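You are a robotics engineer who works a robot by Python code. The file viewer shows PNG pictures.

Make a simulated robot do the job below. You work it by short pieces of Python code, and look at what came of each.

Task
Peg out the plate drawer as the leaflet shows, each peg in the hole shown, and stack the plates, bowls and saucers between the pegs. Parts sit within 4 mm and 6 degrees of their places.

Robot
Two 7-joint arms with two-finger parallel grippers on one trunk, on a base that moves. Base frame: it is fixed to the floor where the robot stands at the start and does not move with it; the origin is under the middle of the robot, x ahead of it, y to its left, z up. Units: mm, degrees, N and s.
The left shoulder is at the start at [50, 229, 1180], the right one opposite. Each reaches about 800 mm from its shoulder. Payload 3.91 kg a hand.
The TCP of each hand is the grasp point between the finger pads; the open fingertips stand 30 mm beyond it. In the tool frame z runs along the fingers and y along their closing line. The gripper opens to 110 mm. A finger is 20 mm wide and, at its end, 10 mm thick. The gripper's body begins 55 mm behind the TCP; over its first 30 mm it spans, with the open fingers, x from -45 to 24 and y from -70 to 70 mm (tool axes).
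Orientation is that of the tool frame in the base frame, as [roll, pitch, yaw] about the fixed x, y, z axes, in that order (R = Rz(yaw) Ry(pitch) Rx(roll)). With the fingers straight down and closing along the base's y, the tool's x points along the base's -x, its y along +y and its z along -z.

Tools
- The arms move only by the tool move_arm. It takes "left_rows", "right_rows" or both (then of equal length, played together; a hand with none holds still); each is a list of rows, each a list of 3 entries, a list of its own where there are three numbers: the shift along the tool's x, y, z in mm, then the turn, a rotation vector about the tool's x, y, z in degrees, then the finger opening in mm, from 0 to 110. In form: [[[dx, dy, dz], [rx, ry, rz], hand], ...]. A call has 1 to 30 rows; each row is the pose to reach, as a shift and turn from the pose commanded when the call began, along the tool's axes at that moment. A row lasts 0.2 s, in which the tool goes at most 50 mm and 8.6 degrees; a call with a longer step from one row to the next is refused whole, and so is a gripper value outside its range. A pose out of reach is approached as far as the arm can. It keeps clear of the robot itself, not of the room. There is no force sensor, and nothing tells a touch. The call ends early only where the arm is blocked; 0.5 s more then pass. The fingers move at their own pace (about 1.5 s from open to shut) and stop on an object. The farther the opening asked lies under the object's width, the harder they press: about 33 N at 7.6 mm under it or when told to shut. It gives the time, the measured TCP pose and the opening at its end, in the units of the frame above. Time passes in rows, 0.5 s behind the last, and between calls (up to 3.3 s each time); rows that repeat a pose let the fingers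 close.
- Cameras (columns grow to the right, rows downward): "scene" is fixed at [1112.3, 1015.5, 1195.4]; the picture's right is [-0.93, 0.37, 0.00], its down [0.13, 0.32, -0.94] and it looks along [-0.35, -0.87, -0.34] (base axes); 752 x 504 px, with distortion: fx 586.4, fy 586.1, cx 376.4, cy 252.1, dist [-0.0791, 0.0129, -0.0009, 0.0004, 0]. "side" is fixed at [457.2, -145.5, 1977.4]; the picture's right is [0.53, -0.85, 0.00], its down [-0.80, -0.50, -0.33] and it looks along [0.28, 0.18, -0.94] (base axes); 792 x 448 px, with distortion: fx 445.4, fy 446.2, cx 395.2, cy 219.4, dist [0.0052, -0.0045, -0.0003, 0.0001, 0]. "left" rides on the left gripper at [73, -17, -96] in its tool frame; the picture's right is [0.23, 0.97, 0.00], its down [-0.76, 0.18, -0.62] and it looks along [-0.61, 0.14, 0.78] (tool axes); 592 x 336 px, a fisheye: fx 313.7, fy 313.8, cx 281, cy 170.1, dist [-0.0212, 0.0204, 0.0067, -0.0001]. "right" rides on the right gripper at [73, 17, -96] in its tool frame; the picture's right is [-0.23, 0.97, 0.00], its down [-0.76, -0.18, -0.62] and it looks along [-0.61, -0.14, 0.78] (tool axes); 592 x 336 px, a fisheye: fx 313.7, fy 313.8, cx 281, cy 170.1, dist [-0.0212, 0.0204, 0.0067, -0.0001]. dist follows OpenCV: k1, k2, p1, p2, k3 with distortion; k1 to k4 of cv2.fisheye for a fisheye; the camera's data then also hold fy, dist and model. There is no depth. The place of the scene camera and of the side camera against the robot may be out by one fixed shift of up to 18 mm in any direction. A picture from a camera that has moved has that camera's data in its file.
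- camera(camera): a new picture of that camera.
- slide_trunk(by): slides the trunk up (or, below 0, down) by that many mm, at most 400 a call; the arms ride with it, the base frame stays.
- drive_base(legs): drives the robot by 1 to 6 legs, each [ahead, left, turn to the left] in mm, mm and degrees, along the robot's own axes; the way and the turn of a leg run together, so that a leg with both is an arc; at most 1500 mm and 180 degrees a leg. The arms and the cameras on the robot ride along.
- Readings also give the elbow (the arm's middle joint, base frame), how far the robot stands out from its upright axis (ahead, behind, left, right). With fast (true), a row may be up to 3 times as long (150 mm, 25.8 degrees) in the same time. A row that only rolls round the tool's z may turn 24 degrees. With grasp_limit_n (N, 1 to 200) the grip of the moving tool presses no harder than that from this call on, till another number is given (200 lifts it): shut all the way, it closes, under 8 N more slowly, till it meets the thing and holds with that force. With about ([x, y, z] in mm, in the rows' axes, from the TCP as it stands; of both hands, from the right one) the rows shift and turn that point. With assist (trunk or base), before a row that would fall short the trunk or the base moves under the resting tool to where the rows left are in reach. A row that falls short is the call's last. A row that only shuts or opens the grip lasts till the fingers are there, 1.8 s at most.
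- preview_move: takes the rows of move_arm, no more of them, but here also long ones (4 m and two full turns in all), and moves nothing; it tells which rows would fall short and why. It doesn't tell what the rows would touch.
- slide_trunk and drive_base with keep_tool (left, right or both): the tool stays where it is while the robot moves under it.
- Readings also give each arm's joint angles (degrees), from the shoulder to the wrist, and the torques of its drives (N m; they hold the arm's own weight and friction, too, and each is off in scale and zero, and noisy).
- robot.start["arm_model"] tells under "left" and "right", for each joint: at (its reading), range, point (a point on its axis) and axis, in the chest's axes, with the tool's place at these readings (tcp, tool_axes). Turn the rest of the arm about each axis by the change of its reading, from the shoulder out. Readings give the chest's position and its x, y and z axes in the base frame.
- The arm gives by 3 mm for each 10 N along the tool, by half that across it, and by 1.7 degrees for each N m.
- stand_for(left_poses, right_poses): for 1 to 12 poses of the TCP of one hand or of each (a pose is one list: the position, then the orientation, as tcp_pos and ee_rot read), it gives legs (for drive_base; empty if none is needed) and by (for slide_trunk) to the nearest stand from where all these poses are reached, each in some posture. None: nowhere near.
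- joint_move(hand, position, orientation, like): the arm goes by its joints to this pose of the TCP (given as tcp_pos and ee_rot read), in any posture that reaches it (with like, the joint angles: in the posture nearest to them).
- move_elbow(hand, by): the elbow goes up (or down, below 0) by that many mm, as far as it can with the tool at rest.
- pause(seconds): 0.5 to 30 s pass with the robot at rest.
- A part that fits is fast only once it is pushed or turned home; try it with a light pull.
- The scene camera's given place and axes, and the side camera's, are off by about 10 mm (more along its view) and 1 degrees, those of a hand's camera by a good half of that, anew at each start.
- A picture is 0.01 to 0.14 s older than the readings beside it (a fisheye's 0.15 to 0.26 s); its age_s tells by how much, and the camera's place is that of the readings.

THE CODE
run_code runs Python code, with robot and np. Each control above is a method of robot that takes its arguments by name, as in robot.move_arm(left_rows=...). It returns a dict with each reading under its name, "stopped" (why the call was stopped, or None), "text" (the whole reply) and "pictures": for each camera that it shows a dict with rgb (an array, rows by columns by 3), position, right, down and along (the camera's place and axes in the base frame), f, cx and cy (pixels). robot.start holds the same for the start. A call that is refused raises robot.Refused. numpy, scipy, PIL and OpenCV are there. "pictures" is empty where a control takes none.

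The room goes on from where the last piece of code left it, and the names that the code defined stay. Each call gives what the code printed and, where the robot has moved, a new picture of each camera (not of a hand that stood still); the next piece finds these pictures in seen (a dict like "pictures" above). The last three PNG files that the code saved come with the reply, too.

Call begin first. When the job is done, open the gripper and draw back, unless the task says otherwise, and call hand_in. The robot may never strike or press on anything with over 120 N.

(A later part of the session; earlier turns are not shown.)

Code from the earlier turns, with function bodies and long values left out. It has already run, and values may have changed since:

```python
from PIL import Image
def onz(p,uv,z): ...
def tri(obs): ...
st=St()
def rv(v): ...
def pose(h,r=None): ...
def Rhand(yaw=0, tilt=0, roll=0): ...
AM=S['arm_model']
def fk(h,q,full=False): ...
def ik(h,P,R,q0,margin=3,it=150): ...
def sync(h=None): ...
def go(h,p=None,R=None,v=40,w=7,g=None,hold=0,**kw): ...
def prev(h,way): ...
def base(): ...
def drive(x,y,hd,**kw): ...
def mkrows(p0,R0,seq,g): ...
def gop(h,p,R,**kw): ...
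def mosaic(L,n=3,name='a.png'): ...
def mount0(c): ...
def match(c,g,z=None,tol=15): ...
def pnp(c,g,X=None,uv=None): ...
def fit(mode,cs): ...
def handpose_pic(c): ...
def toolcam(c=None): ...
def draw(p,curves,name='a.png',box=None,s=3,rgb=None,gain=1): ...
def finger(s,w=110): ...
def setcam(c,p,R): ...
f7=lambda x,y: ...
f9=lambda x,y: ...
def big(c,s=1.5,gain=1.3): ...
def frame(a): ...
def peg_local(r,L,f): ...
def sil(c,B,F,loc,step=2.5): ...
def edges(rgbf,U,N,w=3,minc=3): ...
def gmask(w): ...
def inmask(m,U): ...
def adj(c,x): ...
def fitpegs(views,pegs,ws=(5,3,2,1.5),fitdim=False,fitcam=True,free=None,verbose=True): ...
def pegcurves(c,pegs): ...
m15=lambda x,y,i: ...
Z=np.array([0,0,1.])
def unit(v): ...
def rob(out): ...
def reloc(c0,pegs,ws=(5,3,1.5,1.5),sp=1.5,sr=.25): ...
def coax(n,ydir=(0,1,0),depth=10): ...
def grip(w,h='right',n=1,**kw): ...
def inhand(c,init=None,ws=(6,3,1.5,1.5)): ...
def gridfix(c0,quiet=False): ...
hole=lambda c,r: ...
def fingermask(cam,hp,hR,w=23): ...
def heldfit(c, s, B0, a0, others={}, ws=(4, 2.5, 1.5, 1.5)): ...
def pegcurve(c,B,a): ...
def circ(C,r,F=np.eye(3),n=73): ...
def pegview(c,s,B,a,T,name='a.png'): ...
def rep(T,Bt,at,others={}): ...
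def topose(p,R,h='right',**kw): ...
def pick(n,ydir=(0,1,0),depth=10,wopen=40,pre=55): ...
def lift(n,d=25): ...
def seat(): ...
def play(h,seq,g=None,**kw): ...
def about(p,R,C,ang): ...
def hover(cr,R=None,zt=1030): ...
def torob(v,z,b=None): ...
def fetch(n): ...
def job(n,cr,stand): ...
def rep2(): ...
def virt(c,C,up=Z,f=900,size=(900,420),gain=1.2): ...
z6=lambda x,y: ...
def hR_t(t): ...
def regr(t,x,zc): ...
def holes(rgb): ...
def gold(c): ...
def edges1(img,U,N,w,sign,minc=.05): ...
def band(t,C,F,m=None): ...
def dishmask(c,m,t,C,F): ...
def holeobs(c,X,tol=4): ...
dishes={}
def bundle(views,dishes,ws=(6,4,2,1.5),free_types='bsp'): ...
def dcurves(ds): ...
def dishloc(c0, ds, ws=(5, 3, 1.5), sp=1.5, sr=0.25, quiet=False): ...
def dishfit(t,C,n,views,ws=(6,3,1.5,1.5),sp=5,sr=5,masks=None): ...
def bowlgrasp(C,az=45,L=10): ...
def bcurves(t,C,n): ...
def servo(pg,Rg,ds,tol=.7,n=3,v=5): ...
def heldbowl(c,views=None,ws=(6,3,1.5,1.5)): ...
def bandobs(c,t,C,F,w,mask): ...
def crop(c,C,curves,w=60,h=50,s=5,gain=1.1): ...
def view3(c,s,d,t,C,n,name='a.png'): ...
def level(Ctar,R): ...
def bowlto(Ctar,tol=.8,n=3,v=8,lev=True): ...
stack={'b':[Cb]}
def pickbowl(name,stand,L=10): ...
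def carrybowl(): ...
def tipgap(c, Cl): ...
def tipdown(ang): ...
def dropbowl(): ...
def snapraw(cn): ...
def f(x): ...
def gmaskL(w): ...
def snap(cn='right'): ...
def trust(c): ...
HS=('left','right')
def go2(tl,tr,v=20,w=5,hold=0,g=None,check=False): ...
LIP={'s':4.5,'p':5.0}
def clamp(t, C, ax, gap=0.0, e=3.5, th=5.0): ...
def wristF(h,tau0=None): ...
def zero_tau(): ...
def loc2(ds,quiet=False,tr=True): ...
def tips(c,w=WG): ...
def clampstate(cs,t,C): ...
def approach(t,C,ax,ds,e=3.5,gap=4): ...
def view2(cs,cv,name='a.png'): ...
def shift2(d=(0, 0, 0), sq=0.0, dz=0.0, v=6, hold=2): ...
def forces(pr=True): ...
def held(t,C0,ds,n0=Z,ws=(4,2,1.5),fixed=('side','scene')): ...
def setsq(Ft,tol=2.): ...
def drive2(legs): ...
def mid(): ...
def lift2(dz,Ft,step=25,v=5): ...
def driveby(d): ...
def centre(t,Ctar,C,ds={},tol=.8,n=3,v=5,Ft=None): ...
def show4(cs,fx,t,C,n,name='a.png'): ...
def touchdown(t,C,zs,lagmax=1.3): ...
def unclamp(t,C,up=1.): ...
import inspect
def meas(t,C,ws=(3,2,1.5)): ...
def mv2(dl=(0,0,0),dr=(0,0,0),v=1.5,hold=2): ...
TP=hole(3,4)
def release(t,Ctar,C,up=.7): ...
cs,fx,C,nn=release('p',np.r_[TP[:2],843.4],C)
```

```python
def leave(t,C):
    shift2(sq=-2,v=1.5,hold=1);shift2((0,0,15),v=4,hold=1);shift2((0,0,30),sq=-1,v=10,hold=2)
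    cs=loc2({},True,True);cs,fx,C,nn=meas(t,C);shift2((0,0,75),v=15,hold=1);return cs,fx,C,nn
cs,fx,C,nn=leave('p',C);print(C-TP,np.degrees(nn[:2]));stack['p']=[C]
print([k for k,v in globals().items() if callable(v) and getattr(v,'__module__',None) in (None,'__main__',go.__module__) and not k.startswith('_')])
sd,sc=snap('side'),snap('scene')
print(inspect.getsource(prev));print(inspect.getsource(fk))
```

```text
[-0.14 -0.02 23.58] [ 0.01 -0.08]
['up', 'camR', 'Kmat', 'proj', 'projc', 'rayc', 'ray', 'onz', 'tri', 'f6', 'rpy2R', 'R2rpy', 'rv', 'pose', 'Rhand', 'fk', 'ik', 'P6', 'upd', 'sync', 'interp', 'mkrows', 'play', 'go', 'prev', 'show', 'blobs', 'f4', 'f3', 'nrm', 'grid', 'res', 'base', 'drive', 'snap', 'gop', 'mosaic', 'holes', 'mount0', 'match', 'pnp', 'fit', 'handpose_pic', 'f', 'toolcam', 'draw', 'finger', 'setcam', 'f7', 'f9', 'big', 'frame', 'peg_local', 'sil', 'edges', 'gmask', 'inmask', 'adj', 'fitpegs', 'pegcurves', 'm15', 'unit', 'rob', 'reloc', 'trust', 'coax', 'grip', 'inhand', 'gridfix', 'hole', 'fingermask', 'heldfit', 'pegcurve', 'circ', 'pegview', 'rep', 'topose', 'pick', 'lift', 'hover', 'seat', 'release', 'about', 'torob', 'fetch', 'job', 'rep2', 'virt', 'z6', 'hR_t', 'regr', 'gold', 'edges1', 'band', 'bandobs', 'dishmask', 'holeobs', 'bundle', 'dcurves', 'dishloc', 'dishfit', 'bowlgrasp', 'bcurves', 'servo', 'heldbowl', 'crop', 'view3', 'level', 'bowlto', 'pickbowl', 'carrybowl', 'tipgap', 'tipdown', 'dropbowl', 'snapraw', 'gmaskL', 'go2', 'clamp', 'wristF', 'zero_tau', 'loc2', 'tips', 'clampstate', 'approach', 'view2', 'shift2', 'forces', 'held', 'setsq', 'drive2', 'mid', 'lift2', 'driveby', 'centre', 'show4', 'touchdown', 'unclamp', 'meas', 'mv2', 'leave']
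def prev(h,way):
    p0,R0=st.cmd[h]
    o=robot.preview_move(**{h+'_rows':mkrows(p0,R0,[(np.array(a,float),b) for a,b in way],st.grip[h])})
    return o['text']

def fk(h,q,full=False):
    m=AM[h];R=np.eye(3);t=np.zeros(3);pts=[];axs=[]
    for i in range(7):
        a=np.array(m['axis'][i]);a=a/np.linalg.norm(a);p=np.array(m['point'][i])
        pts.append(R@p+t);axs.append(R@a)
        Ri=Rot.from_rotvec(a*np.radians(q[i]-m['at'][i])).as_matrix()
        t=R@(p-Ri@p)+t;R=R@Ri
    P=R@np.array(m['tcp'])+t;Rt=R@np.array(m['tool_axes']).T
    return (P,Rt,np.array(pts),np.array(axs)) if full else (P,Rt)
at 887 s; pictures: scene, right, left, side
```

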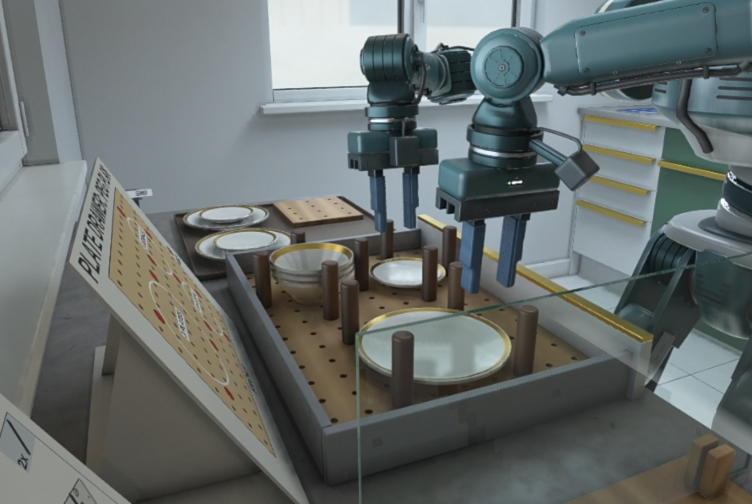

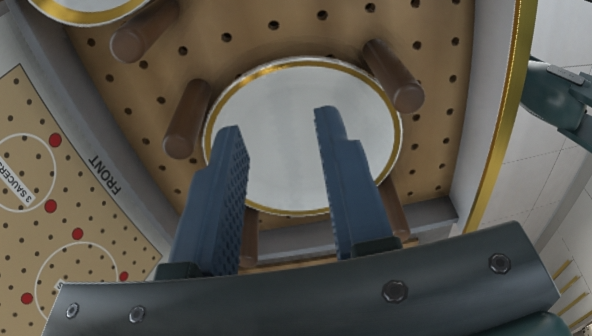

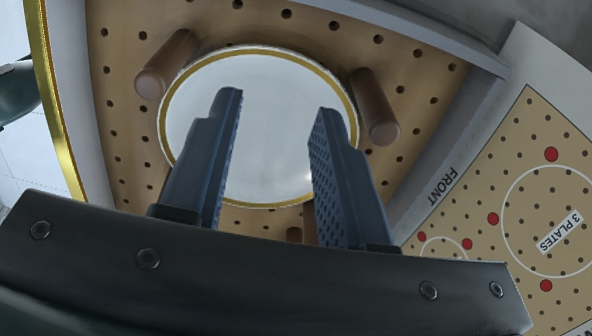

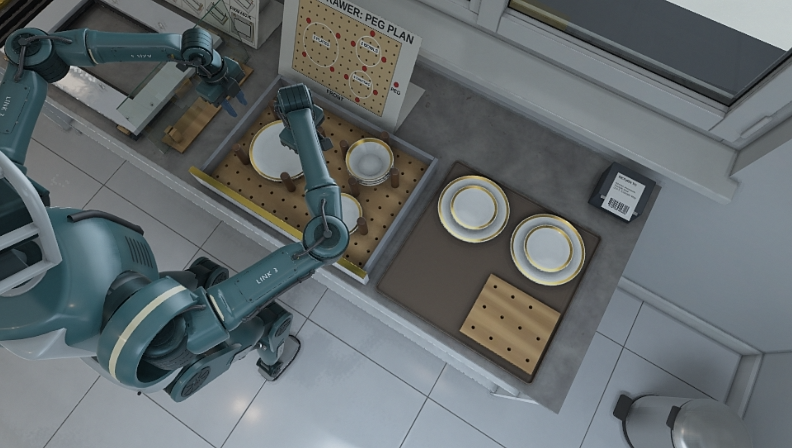

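```python
print('sill corner',tri([(sd,(1458/2,408/2)),(sc,(172/2,323/2))]) if True else '')
print('wall/counter',onz(sd,(1200/2,310/2),800),onz(sd,(900/2,165/2),800),onz(sd,(1322/2,372/2),800))
print(AM['right']['range'])
```

```text
sill corner (array([1231.18, -638.9 ,  923.17]), [2.437036987772841, 2.437036987772682])
wall/counter [[1275.13 -332.3   800.  ]] [[1266.78  159.85  800.  ]] [[1273.69 -516.54  800.  ]]
[[-66.0, 170.0], [-23.0, 147.0], [-147.0, 147.0], [2.0, 144.0], [-164.0, 164.0], [-115.0, 115.0], [-172.0, 172.0]]
at 887 s; pictures: none, as the robot has not moved
```

```python
def pushpose(C,az,W=64,gap=0.,e=3.5,th=5.):
    u=-np.array([np.cos(np.radians(az)),np.sin(np.radians(az)),0]);R=Rhand(az,th)
    return np.array(C)+u*(np.sqrt(97.**2-W**2/4)+gap)-Z*LIP['p']-R@[-10,0,30-e],R
ch=np.array(st.r['chest position']);b=base();print(ch,b,st.r['chest axes'])
CA=np.array(st.r['chest axes']).T;CA0=rv([0,0,-b[2]])@CA
def ikw(h,p,R,b,q0,cz=1195):
    A=rv([0,0,b[2]])@CA0;o=np.r_[b[0],b[1],cz];return ik(h,A.T@(p-o),A.T@R,q0)
q0=np.array(st.r['right_joint angles']);q0[6]=40
for hd in (35,45,55):
  for by in (-425,-300,-200):
    for th in (5,-8):
        out=[]
        for x,dz,gap in ((930,110,8),(930,0,8),(720,0,0),(720,110,5)):
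            q,e=ikw('right',*pushpose([x,-100,827.5+dz],180,gap=gap,th=th),(258,by,hd),q0);out.append((round(e),round(q[3]),round(q[5]),round(q[6])))
        print(hd,by,th,out)
```

```text
[ 255.1  438.  1194.8] [253.2 435.6   0.2] [[1.0, -0.0006, -0.0001], [0.0006, 1.0, 0.0], [0.0001, 0.0, 1.0]]
35 -425 5 [(150, 20, 77, 48), (169, 20, 68, 48), (36, 20, 77, 59), (23, 20, 88, 59)]
35 -425 -8 [(123, 20, 70, 51), (143, 20, 60, 53), (12, 20, 72, 66), (0, 17, 84, 62)]
35 -300 5 [(92, 20, 83, 40), (108, 20, 72, 40), (0, 51, 83, 66), (0, 59, 94, 70)]
35 -300 -8 [(60, 20, 75, 43), (78, 20, 64, 44), (0, 66, 80, 79), (0, 72, 92, 80)]
35 -200 5 [(56, 20, 86, 32), (72, 20, 75, 32), (0, 74, 83, 69), (0, 80, 95, 72)]
35 -200 -8 [(21, 20, 78, 35), (38, 20, 66, 36), (0, 86, 80, 81), (0, 92, 92, 81)]
45 -425 5 [(117, 20, 80, 47), (134, 20, 70, 47), (3, 7, 79, 52), (0, 30, 92, 64)]
45 -425 -8 [(88, 20, 73, 50), (107, 20, 62, 52), (0, 41, 78, 76), (0, 51, 89, 78)]
45 -300 5 [(62, 20, 86, 38), (77, 20, 75, 38), (0, 67, 83, 74), (0, 74, 95, 77)]
45 -300 -8 [(28, 20, 78, 41), (45, 20, 66, 43), (0, 79, 80, 86), (0, 85, 92, 86)]
45 -200 5 [(31, 5, 89, 23), (45, 5, 77, 23), (0, 86, 80, 74), (0, 91, 93, 76)]
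45 -200 -8 [(0, 28, 82, 37), (7, 5, 67, 22), (0, 97, 78, 87), (0, 103, 91, 85)]
55 -425 5 [(87, 20, 83, 45), (103, 20, 72, 45), (0, 46, 82, 71), (0, 55, 93, 76)]
55 -425 -8 [(56, 20, 76, 49), (74, 20, 65, 50), (0, 61, 80, 85), (0, 68, 92, 86)]
55 -300 5 [(37, 5, 88, 29), (52, 5, 77, 29), (0, 80, 80, 79), (0, 86, 93, 81)]
55 -300 -8 [(0, 11, 80, 35), (18, 6, 68, 33), (0, 90, 78, 91), (0, 96, 91, 90)]
55 -200 5 [(4, 5, 90, 19), (20, 20, 80, 28), (0, 95, 74, 77), (0, 101, 89, 78)]
55 -200 -8 [(0, 50, 84, 45), (0, 38, 70, 41), (0, 105, 72, 91), (0, 111, 87, 88)]
at 887 s; pictures: none, as the robot has not moved
```

```python
for hd,by,th in ((45,-200,-20),(40,-220,-25),(45,-200,-25)):
    out=[]
    for x,dz,gap in ((930,110,8),(930,0,8),(720,0,0),(720,110,5)):
        q,e=ikw('right',*pushpose([x,-100,827.5+dz],180,gap=gap,th=th),(255,by,hd),q0);out.append((round(e),round(q[3]),round(q[5]),round(q[6])))
    print(hd,by,th,out)
drive(245,-200,0)
drive(255,-200,45)
for h in HS: print(h,pose(h)[0],st.r[h+'_joint angles'],st.r[h+'_elbow'])
```

```text
45 -200 -20 [(0, 53, 76, 52), (0, 41, 63, 51), (0, 104, 79, 97), (0, 111, 91, 93)]
40 -220 -25 [(0, 47, 73, 55), (0, 32, 59, 52), (0, 99, 81, 98), (0, 106, 92, 95)]
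45 -200 -25 [(0, 60, 74, 58), (0, 49, 61, 59), (0, 106, 80, 101), (0, 114, 92, 97)]
base [ 246.8 -183.5   -0.2] [244.8, -181.1, 1193.4] [600.0, 295.0, 415.0, 411.0]
base [ 254.4 -196.7   46.2] [253.1, -198.4, 1193.9] [600.0, 295.0, 415.0, 411.0]
left [544.4 273.8 986.4] [98.2, 25.3, -106.7, 76.8, -76.3, 75.4, 138.6] [239.7, 284.2, 1227.4]
right [708.6 117.6 985.4] [78.8, 24.7, -75.3, 76.2, -99.0, 93.3, 139.8] [732.5, -192.5, 1143.2]
at 896 s; pictures: scene, right, left, side
```

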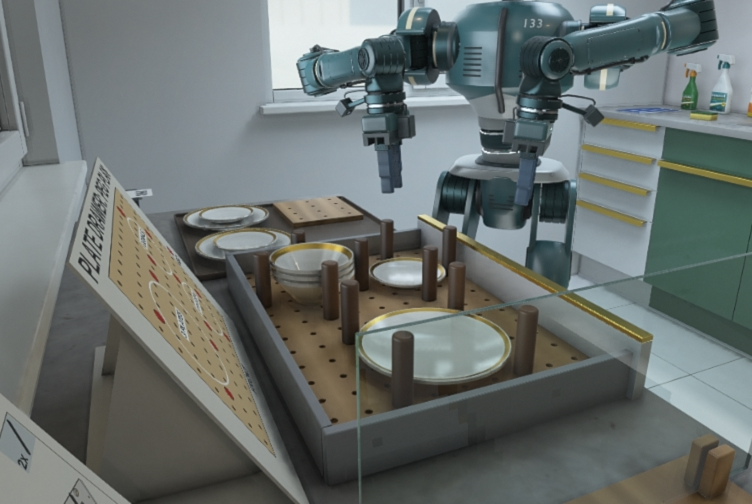

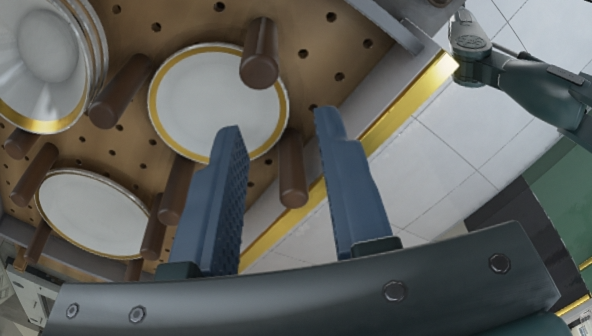

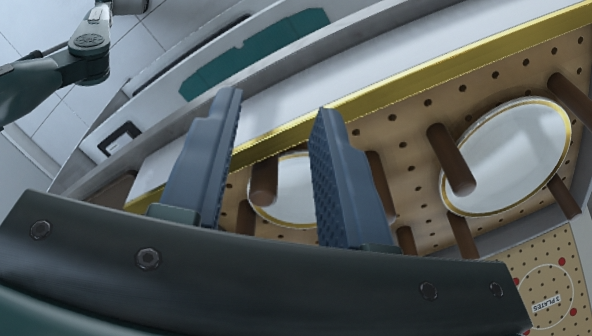

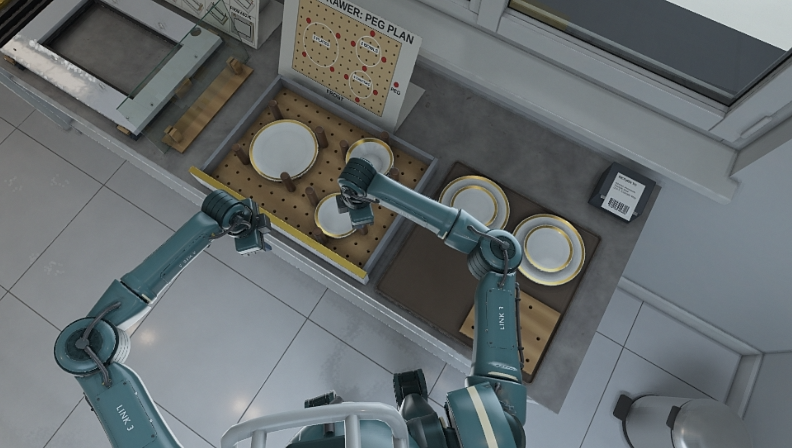

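```python
C=dishes['pB'].copy();TH=-22
sync('right')
p,R=pushpose(C+Z*110,180,gap=6,th=TH)
gop('right',p,R,v=25,w=5,g=64,hold=2)
def handdown(C,az,th,ds,W=64,levels=((45,7,12),(15,6,6),(0,5,3),(0,5,3)),e=3.5,h='right'):
    for dz,gap,v in levels:
        c=dishloc(snap(h),ds);trust(c)
        gop(h,*pushpose(C+Z*dz,az,W,gap,e,th),v=v,hold=2)
    c=dishloc(snap(h),ds);T_=tips(c,W);print('gap',np.hypot(*(T_-C)[:,:2].T)-97,'tip z',T_[:,2]);return c
c=handdown(C,180,TH,dishes);zero_tau()
print(st.r['right_joint angles'],st.r['right_elbow'],st.r['chest position'])
draw(c,bcurves('p',C,Z),'a.png',None,2.5);
```

```text
loc right n 543 0 rms 0.53 d [ 1.21 -1.44 -0.56  0.07  0.08 -0.13] hand-cmd [ 1.97 -0.62  0.82] [-0.05  0.23 -0.25]
loc right n 265 1 rms 0.55 d [ 0.72  0.12 -0.16 -0.04 -0.04 -0.18] hand-cmd [ 0.83 -0.53 -0.78] [-0.12  0.04  0.23]
loc right n 195 1 rms 0.6 d [ 0.78 -0.31  0.75 -0.05 -0.01 -0.19] hand-cmd [-0.8   0.68  0.6 ] [ 0.35 -0.14 -0.27]
loc right n 164 1 rms 0.63 d [ 0.05  0.44 -0.4   0.03 -0.04 -0.13] hand-cmd [ 0.19 -0.34 -0.18] [-0.05 -0.26  0.07]
loc right n 164 1 rms 0.63 d [ 0.68 -0.64 -0.16  0.04 -0.12 -0.08] hand-cmd [-0.43 -0.03 -0.71] [-0.07 -0.27  0.11]
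gap [5.79 5.63] tip z [818.6  818.52]
[68.7, 45.0, -82.9, 48.9, -115.4, 60.7, 57.2] [750.8, -306.0, 1108.8] [253.0, -198.3, 1193.9]
at 906 s; pictures: scene, right, side, a.png
```

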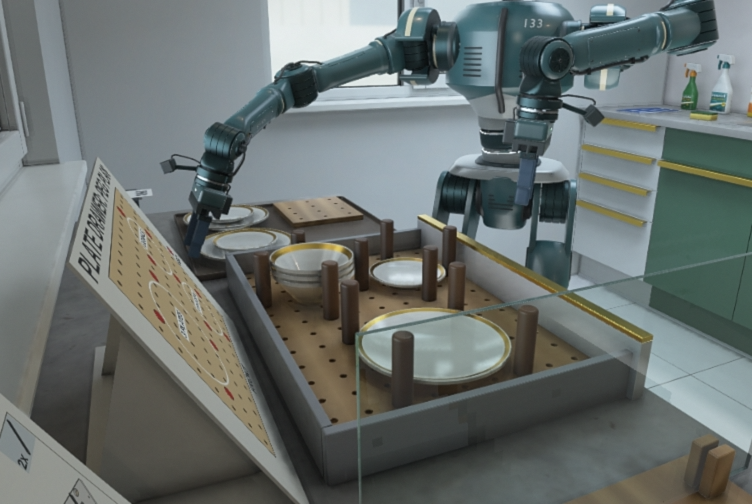

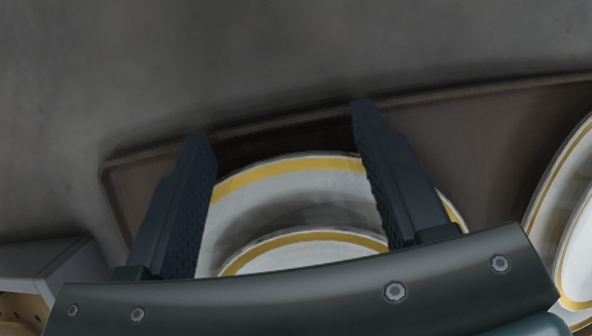

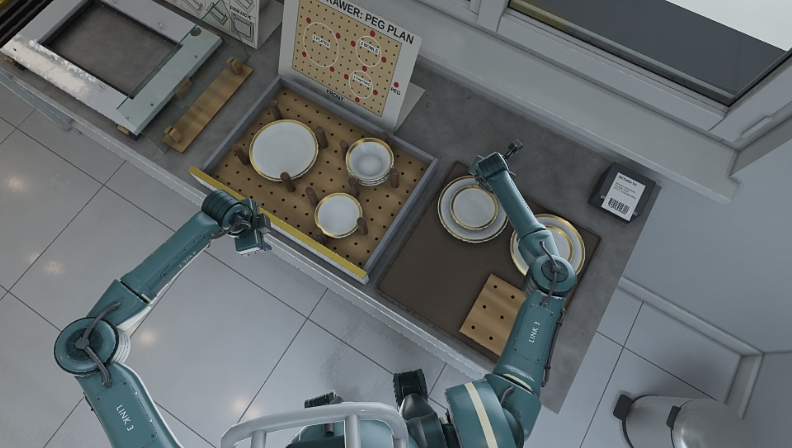

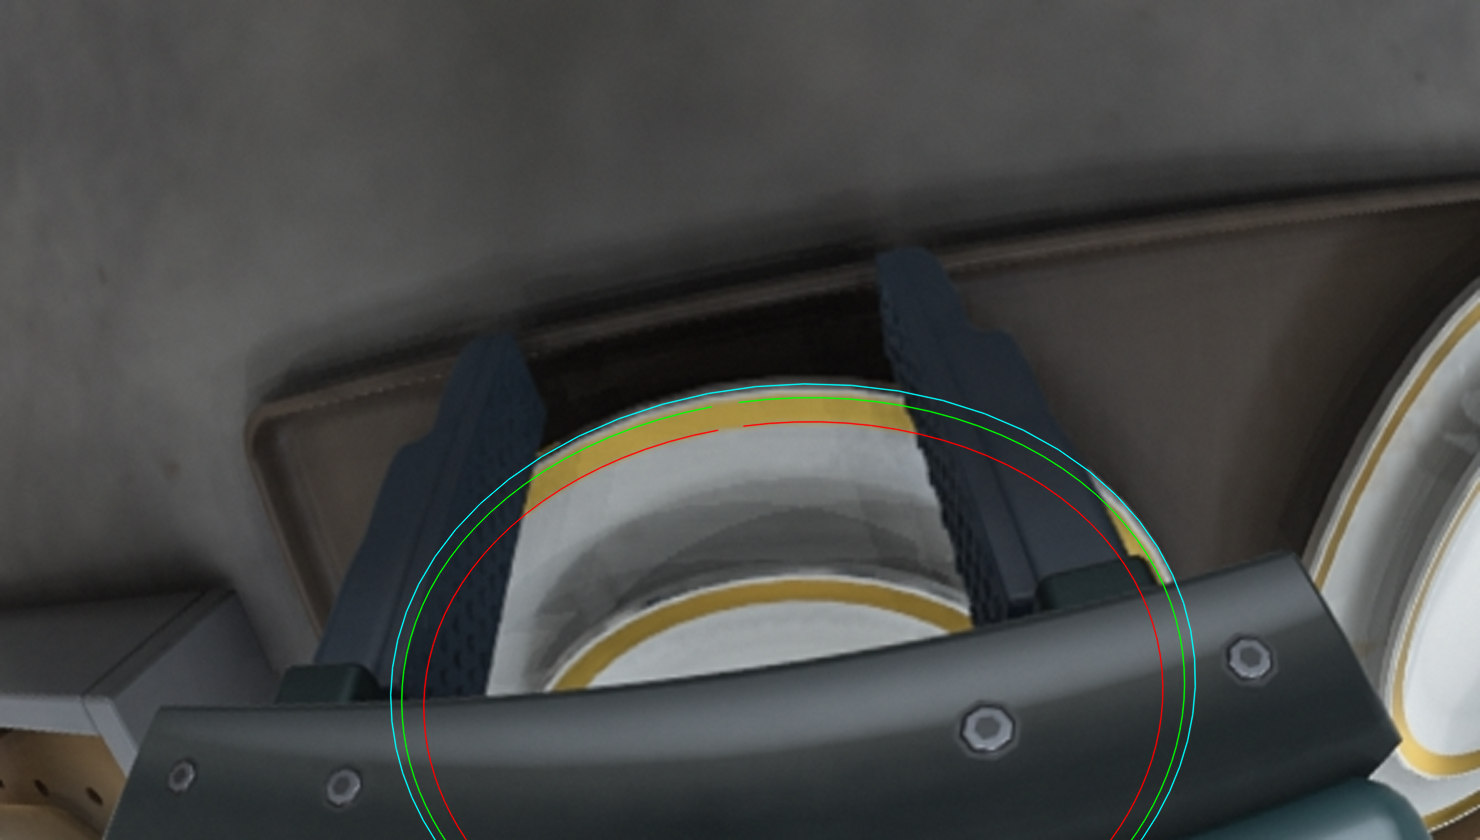

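```python
pB0=dishes.pop('pB');sB0=dishes.pop('sB')
def fitset(Cp,views):
    Cp,n1,i1=dishfit('p',Cp,Z,views,(6,4,2,1.5),sp=4,sr=2)
    Cs,n2,i2=dishfit('s',Cp+[0,0,7.1],Z,views,(6,4,2,1.5),sp=4,sr=2)
    print('plate',Cp,np.degrees(n1[:2]),i1,'saucer rel',Cs-Cp,np.degrees(n2[:2]),i2);return Cp,Cs
def pushto(Cn,az,th,v=4):
    gop('right',*pushpose(Cn,az,64,2.,3.5,th),v=v,hold=2)
    c=dishloc(snap('right'),dishes,quiet=True);fx=[snap('side'),snap('scene')]
    print('force',wristF('right'),'tips',tips(c,64)[:,2])
    Cp,Cs=fitset(np.array(Cn,float),[c]+fx);cv=bcurves('p',Cp,Z)+bcurves('s',Cs,Z)
    Image.fromarray(np.vstack([draw(c,cv,None,(0,60,592,300),2.5),np.hstack([crop(f_,Cp,cv,92.5 and 92,70,4) for f_ in fx]+[np.zeros((560,8,3),np.uint8)])])).save('a.png')
    return Cp,Cs
gop('right',*pushpose(pB0+[-6,0,0],180,64,2,3.5,TH),v=2,hold=0)
Cp,Cs=pushto(pB0+[-45,-1,0],180,TH,3)
```

```text
force [-4.   -1.56] tips [820.33 820.08]
plate [ 887.38 -100.83  828.66] [-0.53 -0.14] (195, np.float64(0.84)) saucer rel [1.57 0.12 5.59] [0.11 0.76] (235, np.float64(0.75))
at 910 s; pictures: scene, right, side, a.png
```

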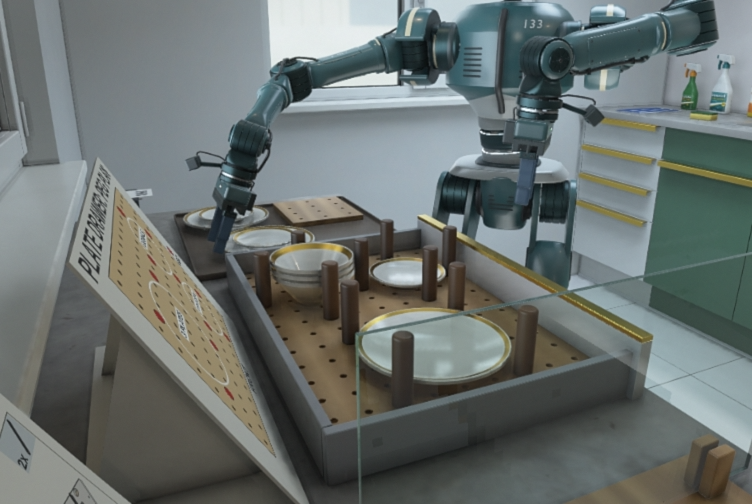

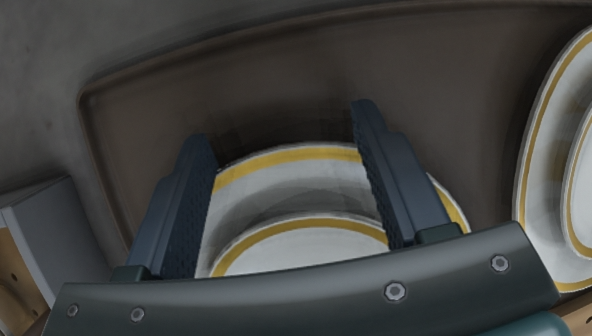

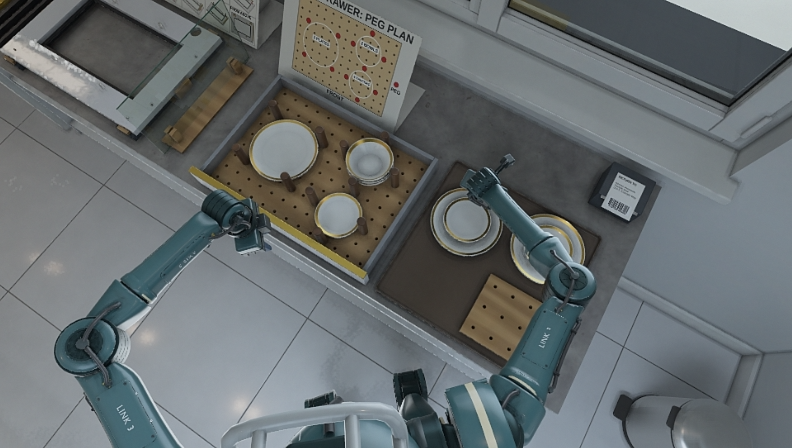

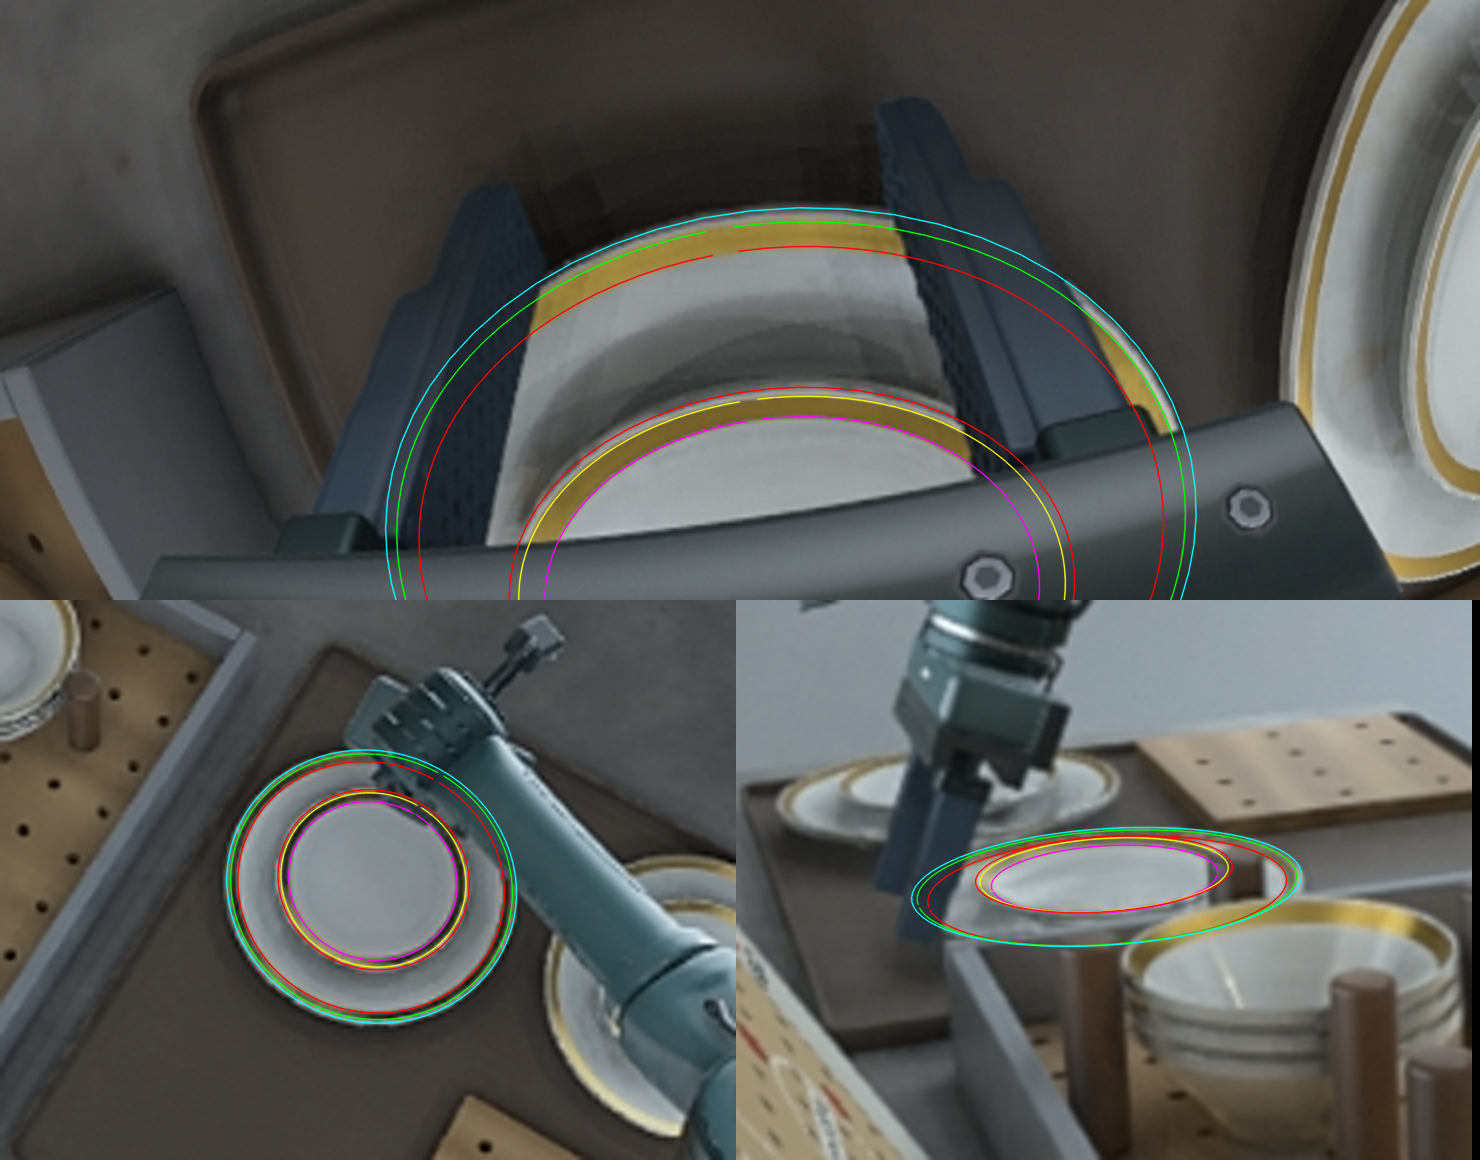

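```python
Cp,Cs=pushto(np.array([800,-102,827.5]),180,TH,4)
Cp,Cs=pushto(np.array([715,-102,827.5]),180,TH,4)
p,R=st.cmd['right'];go('right',p+[8,0,0],R,v=3,hold=1);go('right',p+[8,0,20],R,v=6);go('right',p+[8,0,125],R,v=20,hold=2)
c=dishloc(snap('right'),dishes);fx=[snap('side'),snap('scene')]
Cp,Cs=fitset(Cp,[c]+fx)
```

```text
force [-3.03 -2.3 ] tips [820.72 820.58]
plate [ 803.2  -100.34  827.78] [ 0.4  -2.02] (147, np.float64(0.92)) saucer rel [ 3.97 -1.74  6.95] [0.07 0.28] (252, np.float64(0.69))
force [-3.14 -0.6 ] tips [820.58 820.27]
plate [ 716.55 -100.48  827.93] [ 1.87 -2.81] (115, np.float64(0.95)) saucer rel [ 6.4  -2.07  6.79] [-0.25  0.47] (206, np.float64(0.68))
loc right n 160 22 rms 0.47 d [-0.49 -0.36 -0.11  0.05 -0.06 -0.01] hand-cmd [ 0.28 -0.72  0.7 ] [-0.18  0.09  0.09]
plate [ 716.87 -102.37  827.58] [0.06 0.12] (350, np.float64(0.83)) saucer rel [6.   0.21 6.98] [-0.07  0.49] (459, np.float64(0.71))
at 924 s; pictures: scene, right, side, a.png
```

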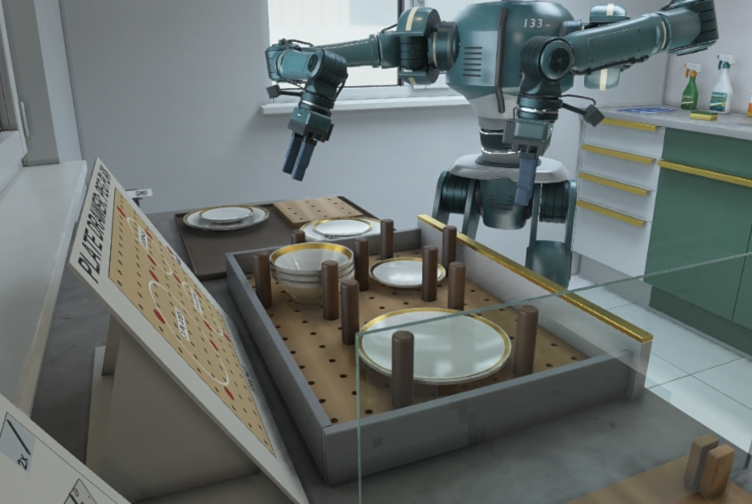

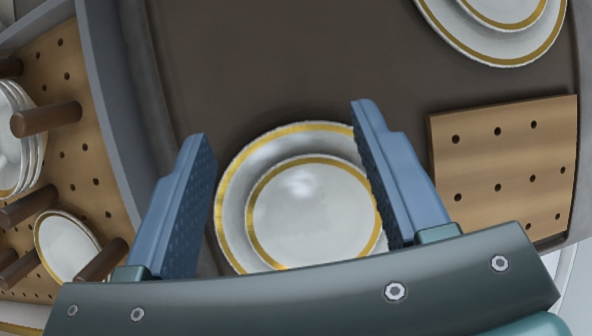

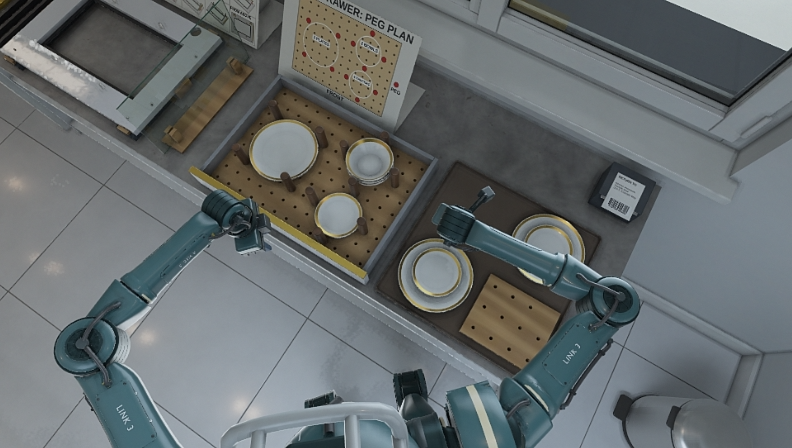

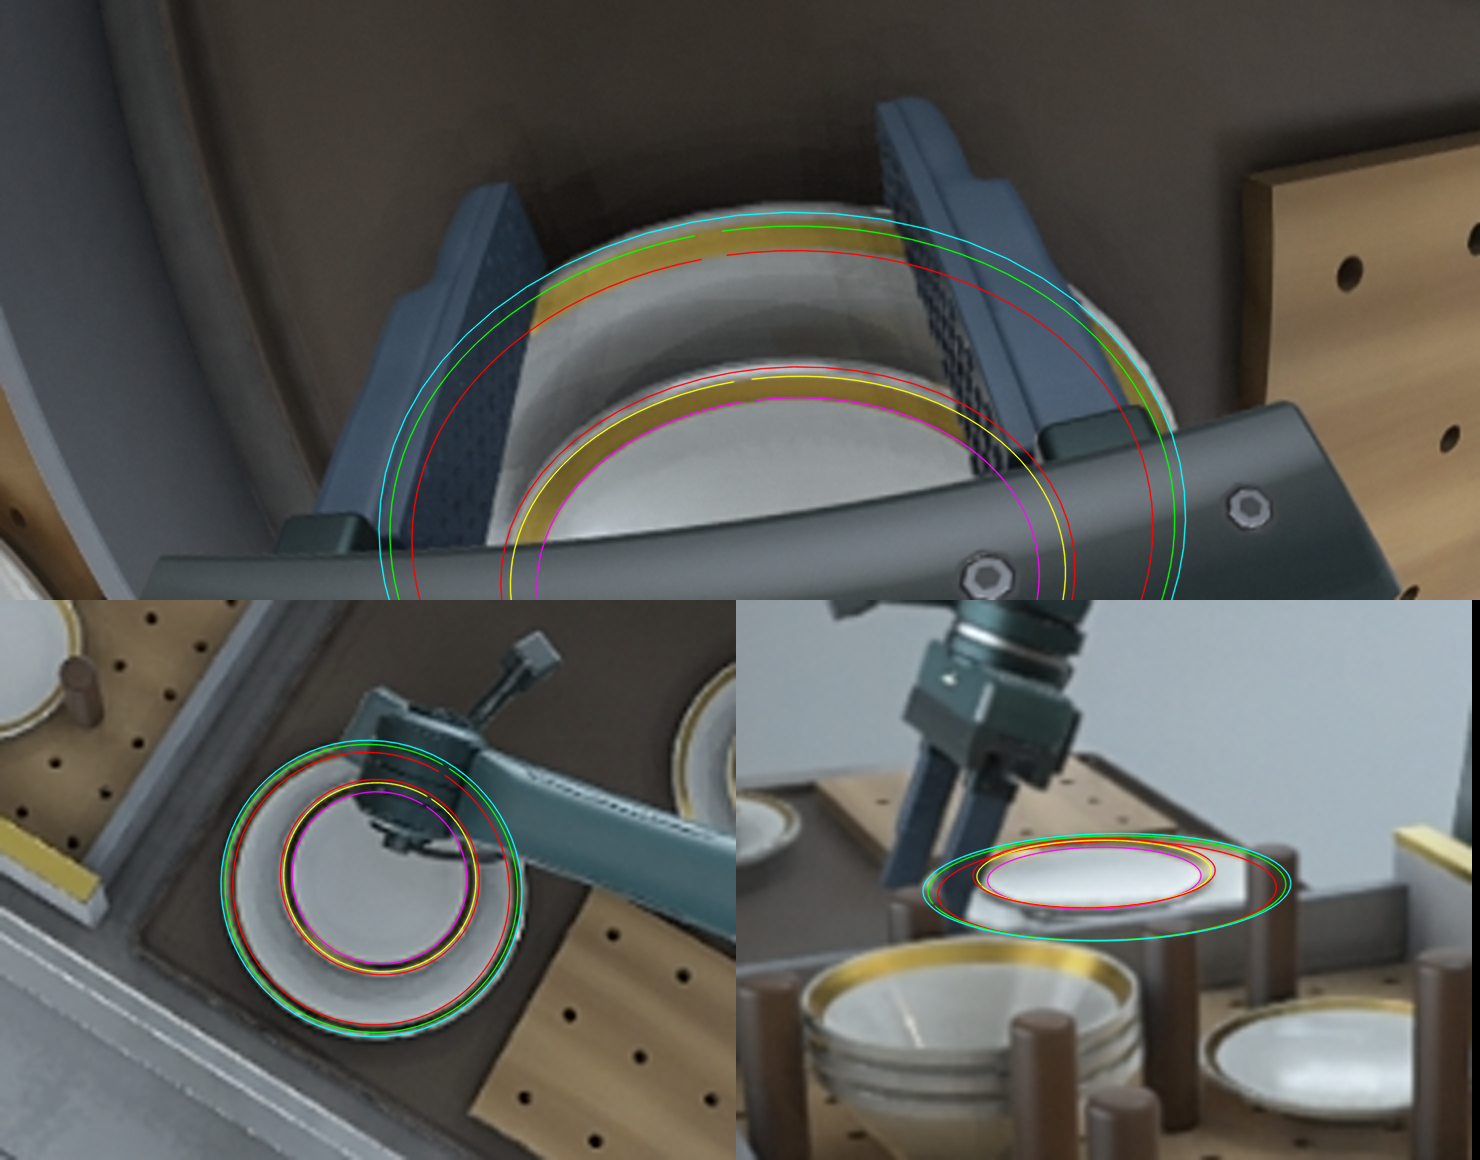

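```python
dishes['pB']=np.r_[Cp[:2],827.5];dishes['sB']=np.r_[Cs[:2],834.6]
drive(252,-427,35)
C=dishes['sB'].copy()
tl,tr=clamp('s',C+Z*130,135,gap=10)
gop('right',*tr,v=25,w=5,g=32) if False else None
go2(tl,tr,v=20,w=5,hold=2,g=32,check=True)
for h in HS: print(h,pose(h)[0],st.r[h+'_joint angles'],st.r[h+'_elbow'])
go2(*clamp('s',C+Z*70,135,gap=8),v=20,hold=2,check=True)
cs=loc2(dishes);fx=[snap('side'),snap('scene')]
Cp,n1,i1=dishfit('p',dishes['pB'],Z,[cs['left'],cs['right']]+fx,(4,2,1.5),sp=3,sr=2);Cs,n2,i2=dishfit('s',C,Z,[cs['left'],cs['right']]+fx,(4,2,1.5),sp=3,sr=2)
print(Cp,np.degrees(n1[:2]),i1,Cs,np.degrees(n2[:2]),i2);show4(cs,fx,'s',Cs,n2)
```

```text
base [ 251.5 -427.2   35. ] [251.2, -426.1, 1194.7] [599.0, 295.0, 415.0, 565.0]
left [663.3 -42.2 983.4] [97.1, 18.3, -106.5, 69.9, -75.9, 74.8, 148.9] [358.7, 24.5, 1224.3]
right [ 781.8 -163.5  985.6] [79.1, 13.9, -71.7, 57.6, -103.1, 94.6, 121.3] [701.2, -457.1, 1139.0]
loc left n 254 9 rms 0.57 d [ 0.06 -0.53  0.14 -0.11  0.03 -0.07] hand-cmd [ 0.46 -1.09 -1.38] [-0.04 -0.01 -0.09]
loc right n 280 6 rms 0.72 d [ 0.1   0.09 -0.21 -0.01  0.12 -0.09] hand-cmd [ 1.12 -0.75 -0.39] [ 0.08  0.07 -0.01]
[ 716.89 -102.4   827.51] [-0.01  0.06] (557, np.float64(0.61)) [ 723.06 -102.14  834.63] [0.09 0.54] (452, np.float64(0.73))
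at 931 s; pictures: scene, right, left, side, a.png
```

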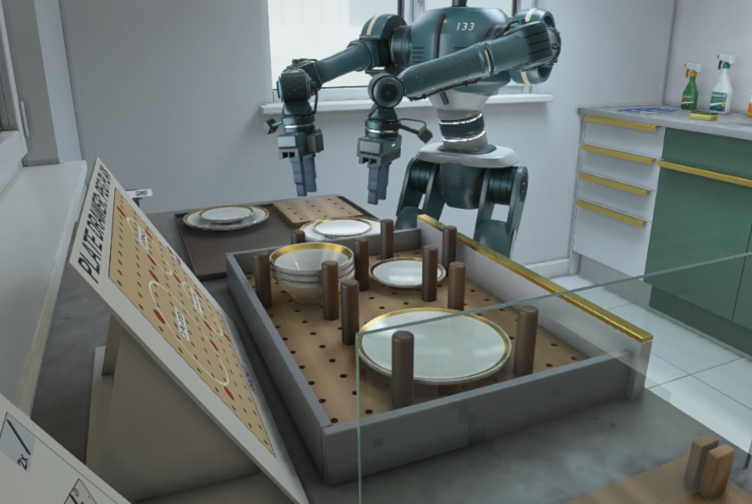

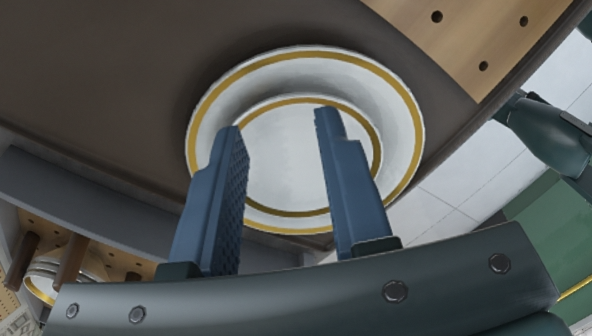

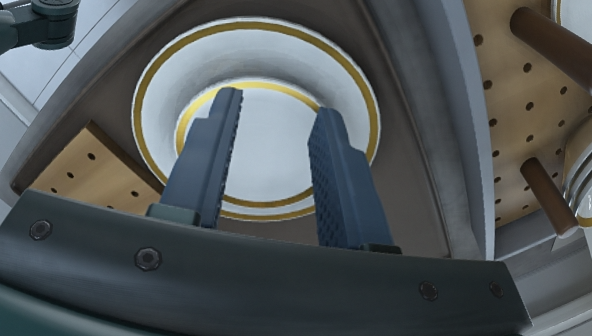

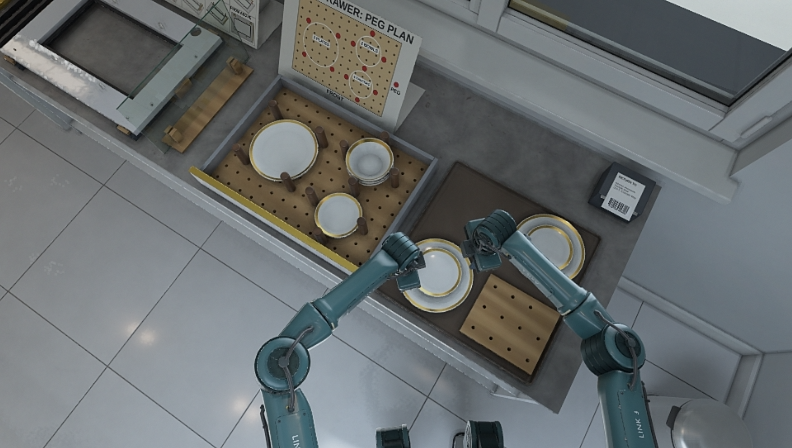

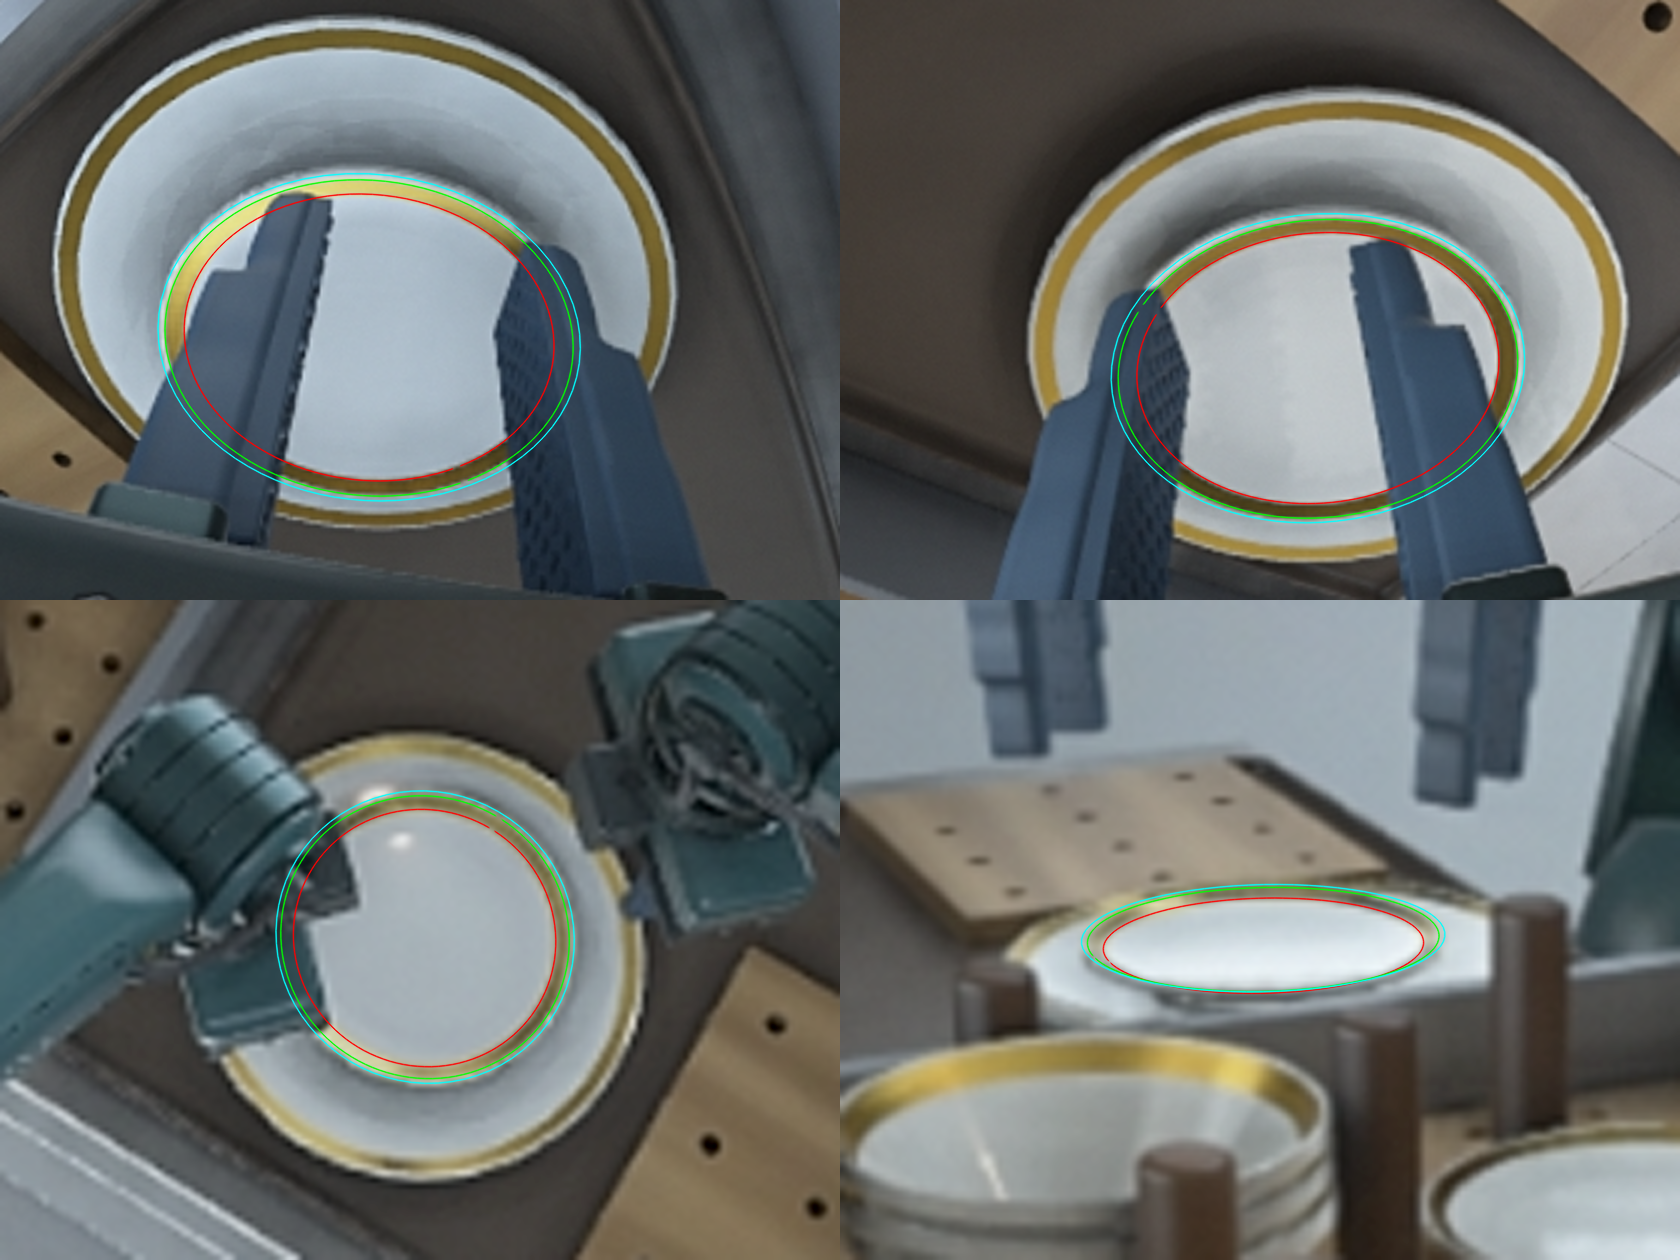

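```python
def settle(t,C,ax,gap,e,ds):
    tl,tr=clamp(t,C,ax,gap=gap,e=e)
    for k in range(3):
        go2(tl,tr,v=2,hold=2);cs=loc2(ds,True);clampstate(cs,t,C)
        er=max(np.abs((cs[h]['hp']-tt[0])*[.6,.6,1]).max() for h,tt in zip(HS,(tl,tr)))
        if er<.6: break
    return cs
def squeeze(Ft,first=3,step=1.2):
    zero_tau();shift2(sq=first,v=1.5);forces()
    for k in range(14):
        shift2(sq=step,v=1);F=forces(False)
        if F>Ft-1.5: break
    return forces()
def picksaucer(ks,kp):
    C=dishes[ks].copy();u=np.array([-.707,.707,0])
    cs=approach('s',C,135,dishes,e=1.,gap=3);zero_tau()
    off=(dishes[kp]-C)@u;print('offset along',off);dishes.pop(ks)
    if off>1.5:
        mv2(u*off,u*(off+4.5),v=1.5);forces();mv2((0,0,0),-u*3.5)
        cs=loc2(dishes,True,True);fx=[snap('side'),snap('scene')]
        C,nn,info=dishfit('s',C+u*off,Z,[cs['left'],cs['right']]+fx,(4,2,1.5),sp=3,sr=2);print(C,C-dishes[kp],info);C[2]=834.6
    cs=settle('s',C,135,2.,3.3,dict(dishes,sX=C))
    squeeze(13)
    cs,fx,C,nn=held('s',C,dishes);st.rel=C-mid();st.n=nn
    shift2((0,0,6),v=1.5);forces()
    cs,fx,C,nn=held('s',mid()+st.rel,dishes);st.rel=C-mid();st.n=nn
    show4(cs,fx,'s',C,nn);return C
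C=picksaucer('sB','pB')
```

```text
loc left n 163 5 rms 0.57 d [ 1.   -0.48 -0.86 -0.06  0.07 -0.02] hand-cmd [ 0.51  0.57 -0.67] [-0.   -0.01 -0.1 ]
loc right n 215 4 rms 0.66 d [ 0.14 -0.23  0.11  0.05  0.09 -0.01] hand-cmd [-0.15 -1.7  -0.72] [0.12 0.06 0.03]
loc left n 152 4 rms 0.72 d [ 0.3  -1.25 -0.54 -0.03  0.05 -0.01] hand-cmd [-0.68 -0.28  0.56] [-0.04 -0.04 -0.13]
loc right n 200 4 rms 0.71 d [-0.22 -0.64 -0.18  0.01  0.07 -0.09] hand-cmd [ 0.32  1.71 -0.13] [0.08 0.03 0.02]
   left radial gap [2.87 3.28] tip below top [-5.08 -5.08]
   right radial gap [1.5 2.2] tip below top [-4.38 -4.4 ]
   left radial gap [2.47 2.36] tip below top [5.52 5.51]
   right radial gap [2.08 2.25] tip below top [4.57 4.52]
   left radial gap [3.65 3.3 ] tip below top [5.36 5.37]
   right radial gap [3.74 3.61] tip below top [5.71 5.94]
offset along 4.0985475771235835
   squeeze L,R [-0.21  0.06] sideways [ 0.02 -0.02] widths 31.6 32.1 span 151.6
[719.56 -99.92 834.64] [2.68 2.44 7.14] (329, np.float64(0.63))
   left radial gap [2.28 2.36] tip below top [7.   7.02]
   right radial gap [1.17 1.13] tip below top [8.19 8.13]
   left radial gap [1.68 2.27] tip below top [8.44 8.45]
   right radial gap [1.94 2.  ] tip below top [7.33 7.3 ]
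   left radial gap [2.18 1.54] tip below top [8.08 8.09]
   right radial gap [2.03 2.16] tip below top [7.38 7.33]
   squeeze L,R [0.5  0.23] sideways [-0.1   0.38] widths 31.6 32.1 span 145.9
   squeeze L,R [12.58 11.45] sideways [-1.08 -2.6 ] widths 31.9 32.1 span 146.0
s [ 720.46 -100.14  834.66] tilt [-0.24  0.16] (312, np.float64(0.63))
   left radial gap [-1.08 -1.63] tip below top [7.97 7.9 ]
   right radial gap [-1.64 -1.72] tip below top [9.07 9.09]
   squeeze L,R [12.08 11.23] sideways [-0.   -1.61] widths 31.9 32.1 span 144.4
s [720.2  -99.54 838.6 ] tilt [-0.34  0.43] (306, np.float64(0.61))
   left radial gap [-1.08 -1.6 ] tip below top [8.09 8.04]
   right radial gap [-1.49 -1.54] tip below top [8.54 8.58]
at 949 s; pictures: scene, right, left, side, a.png
```

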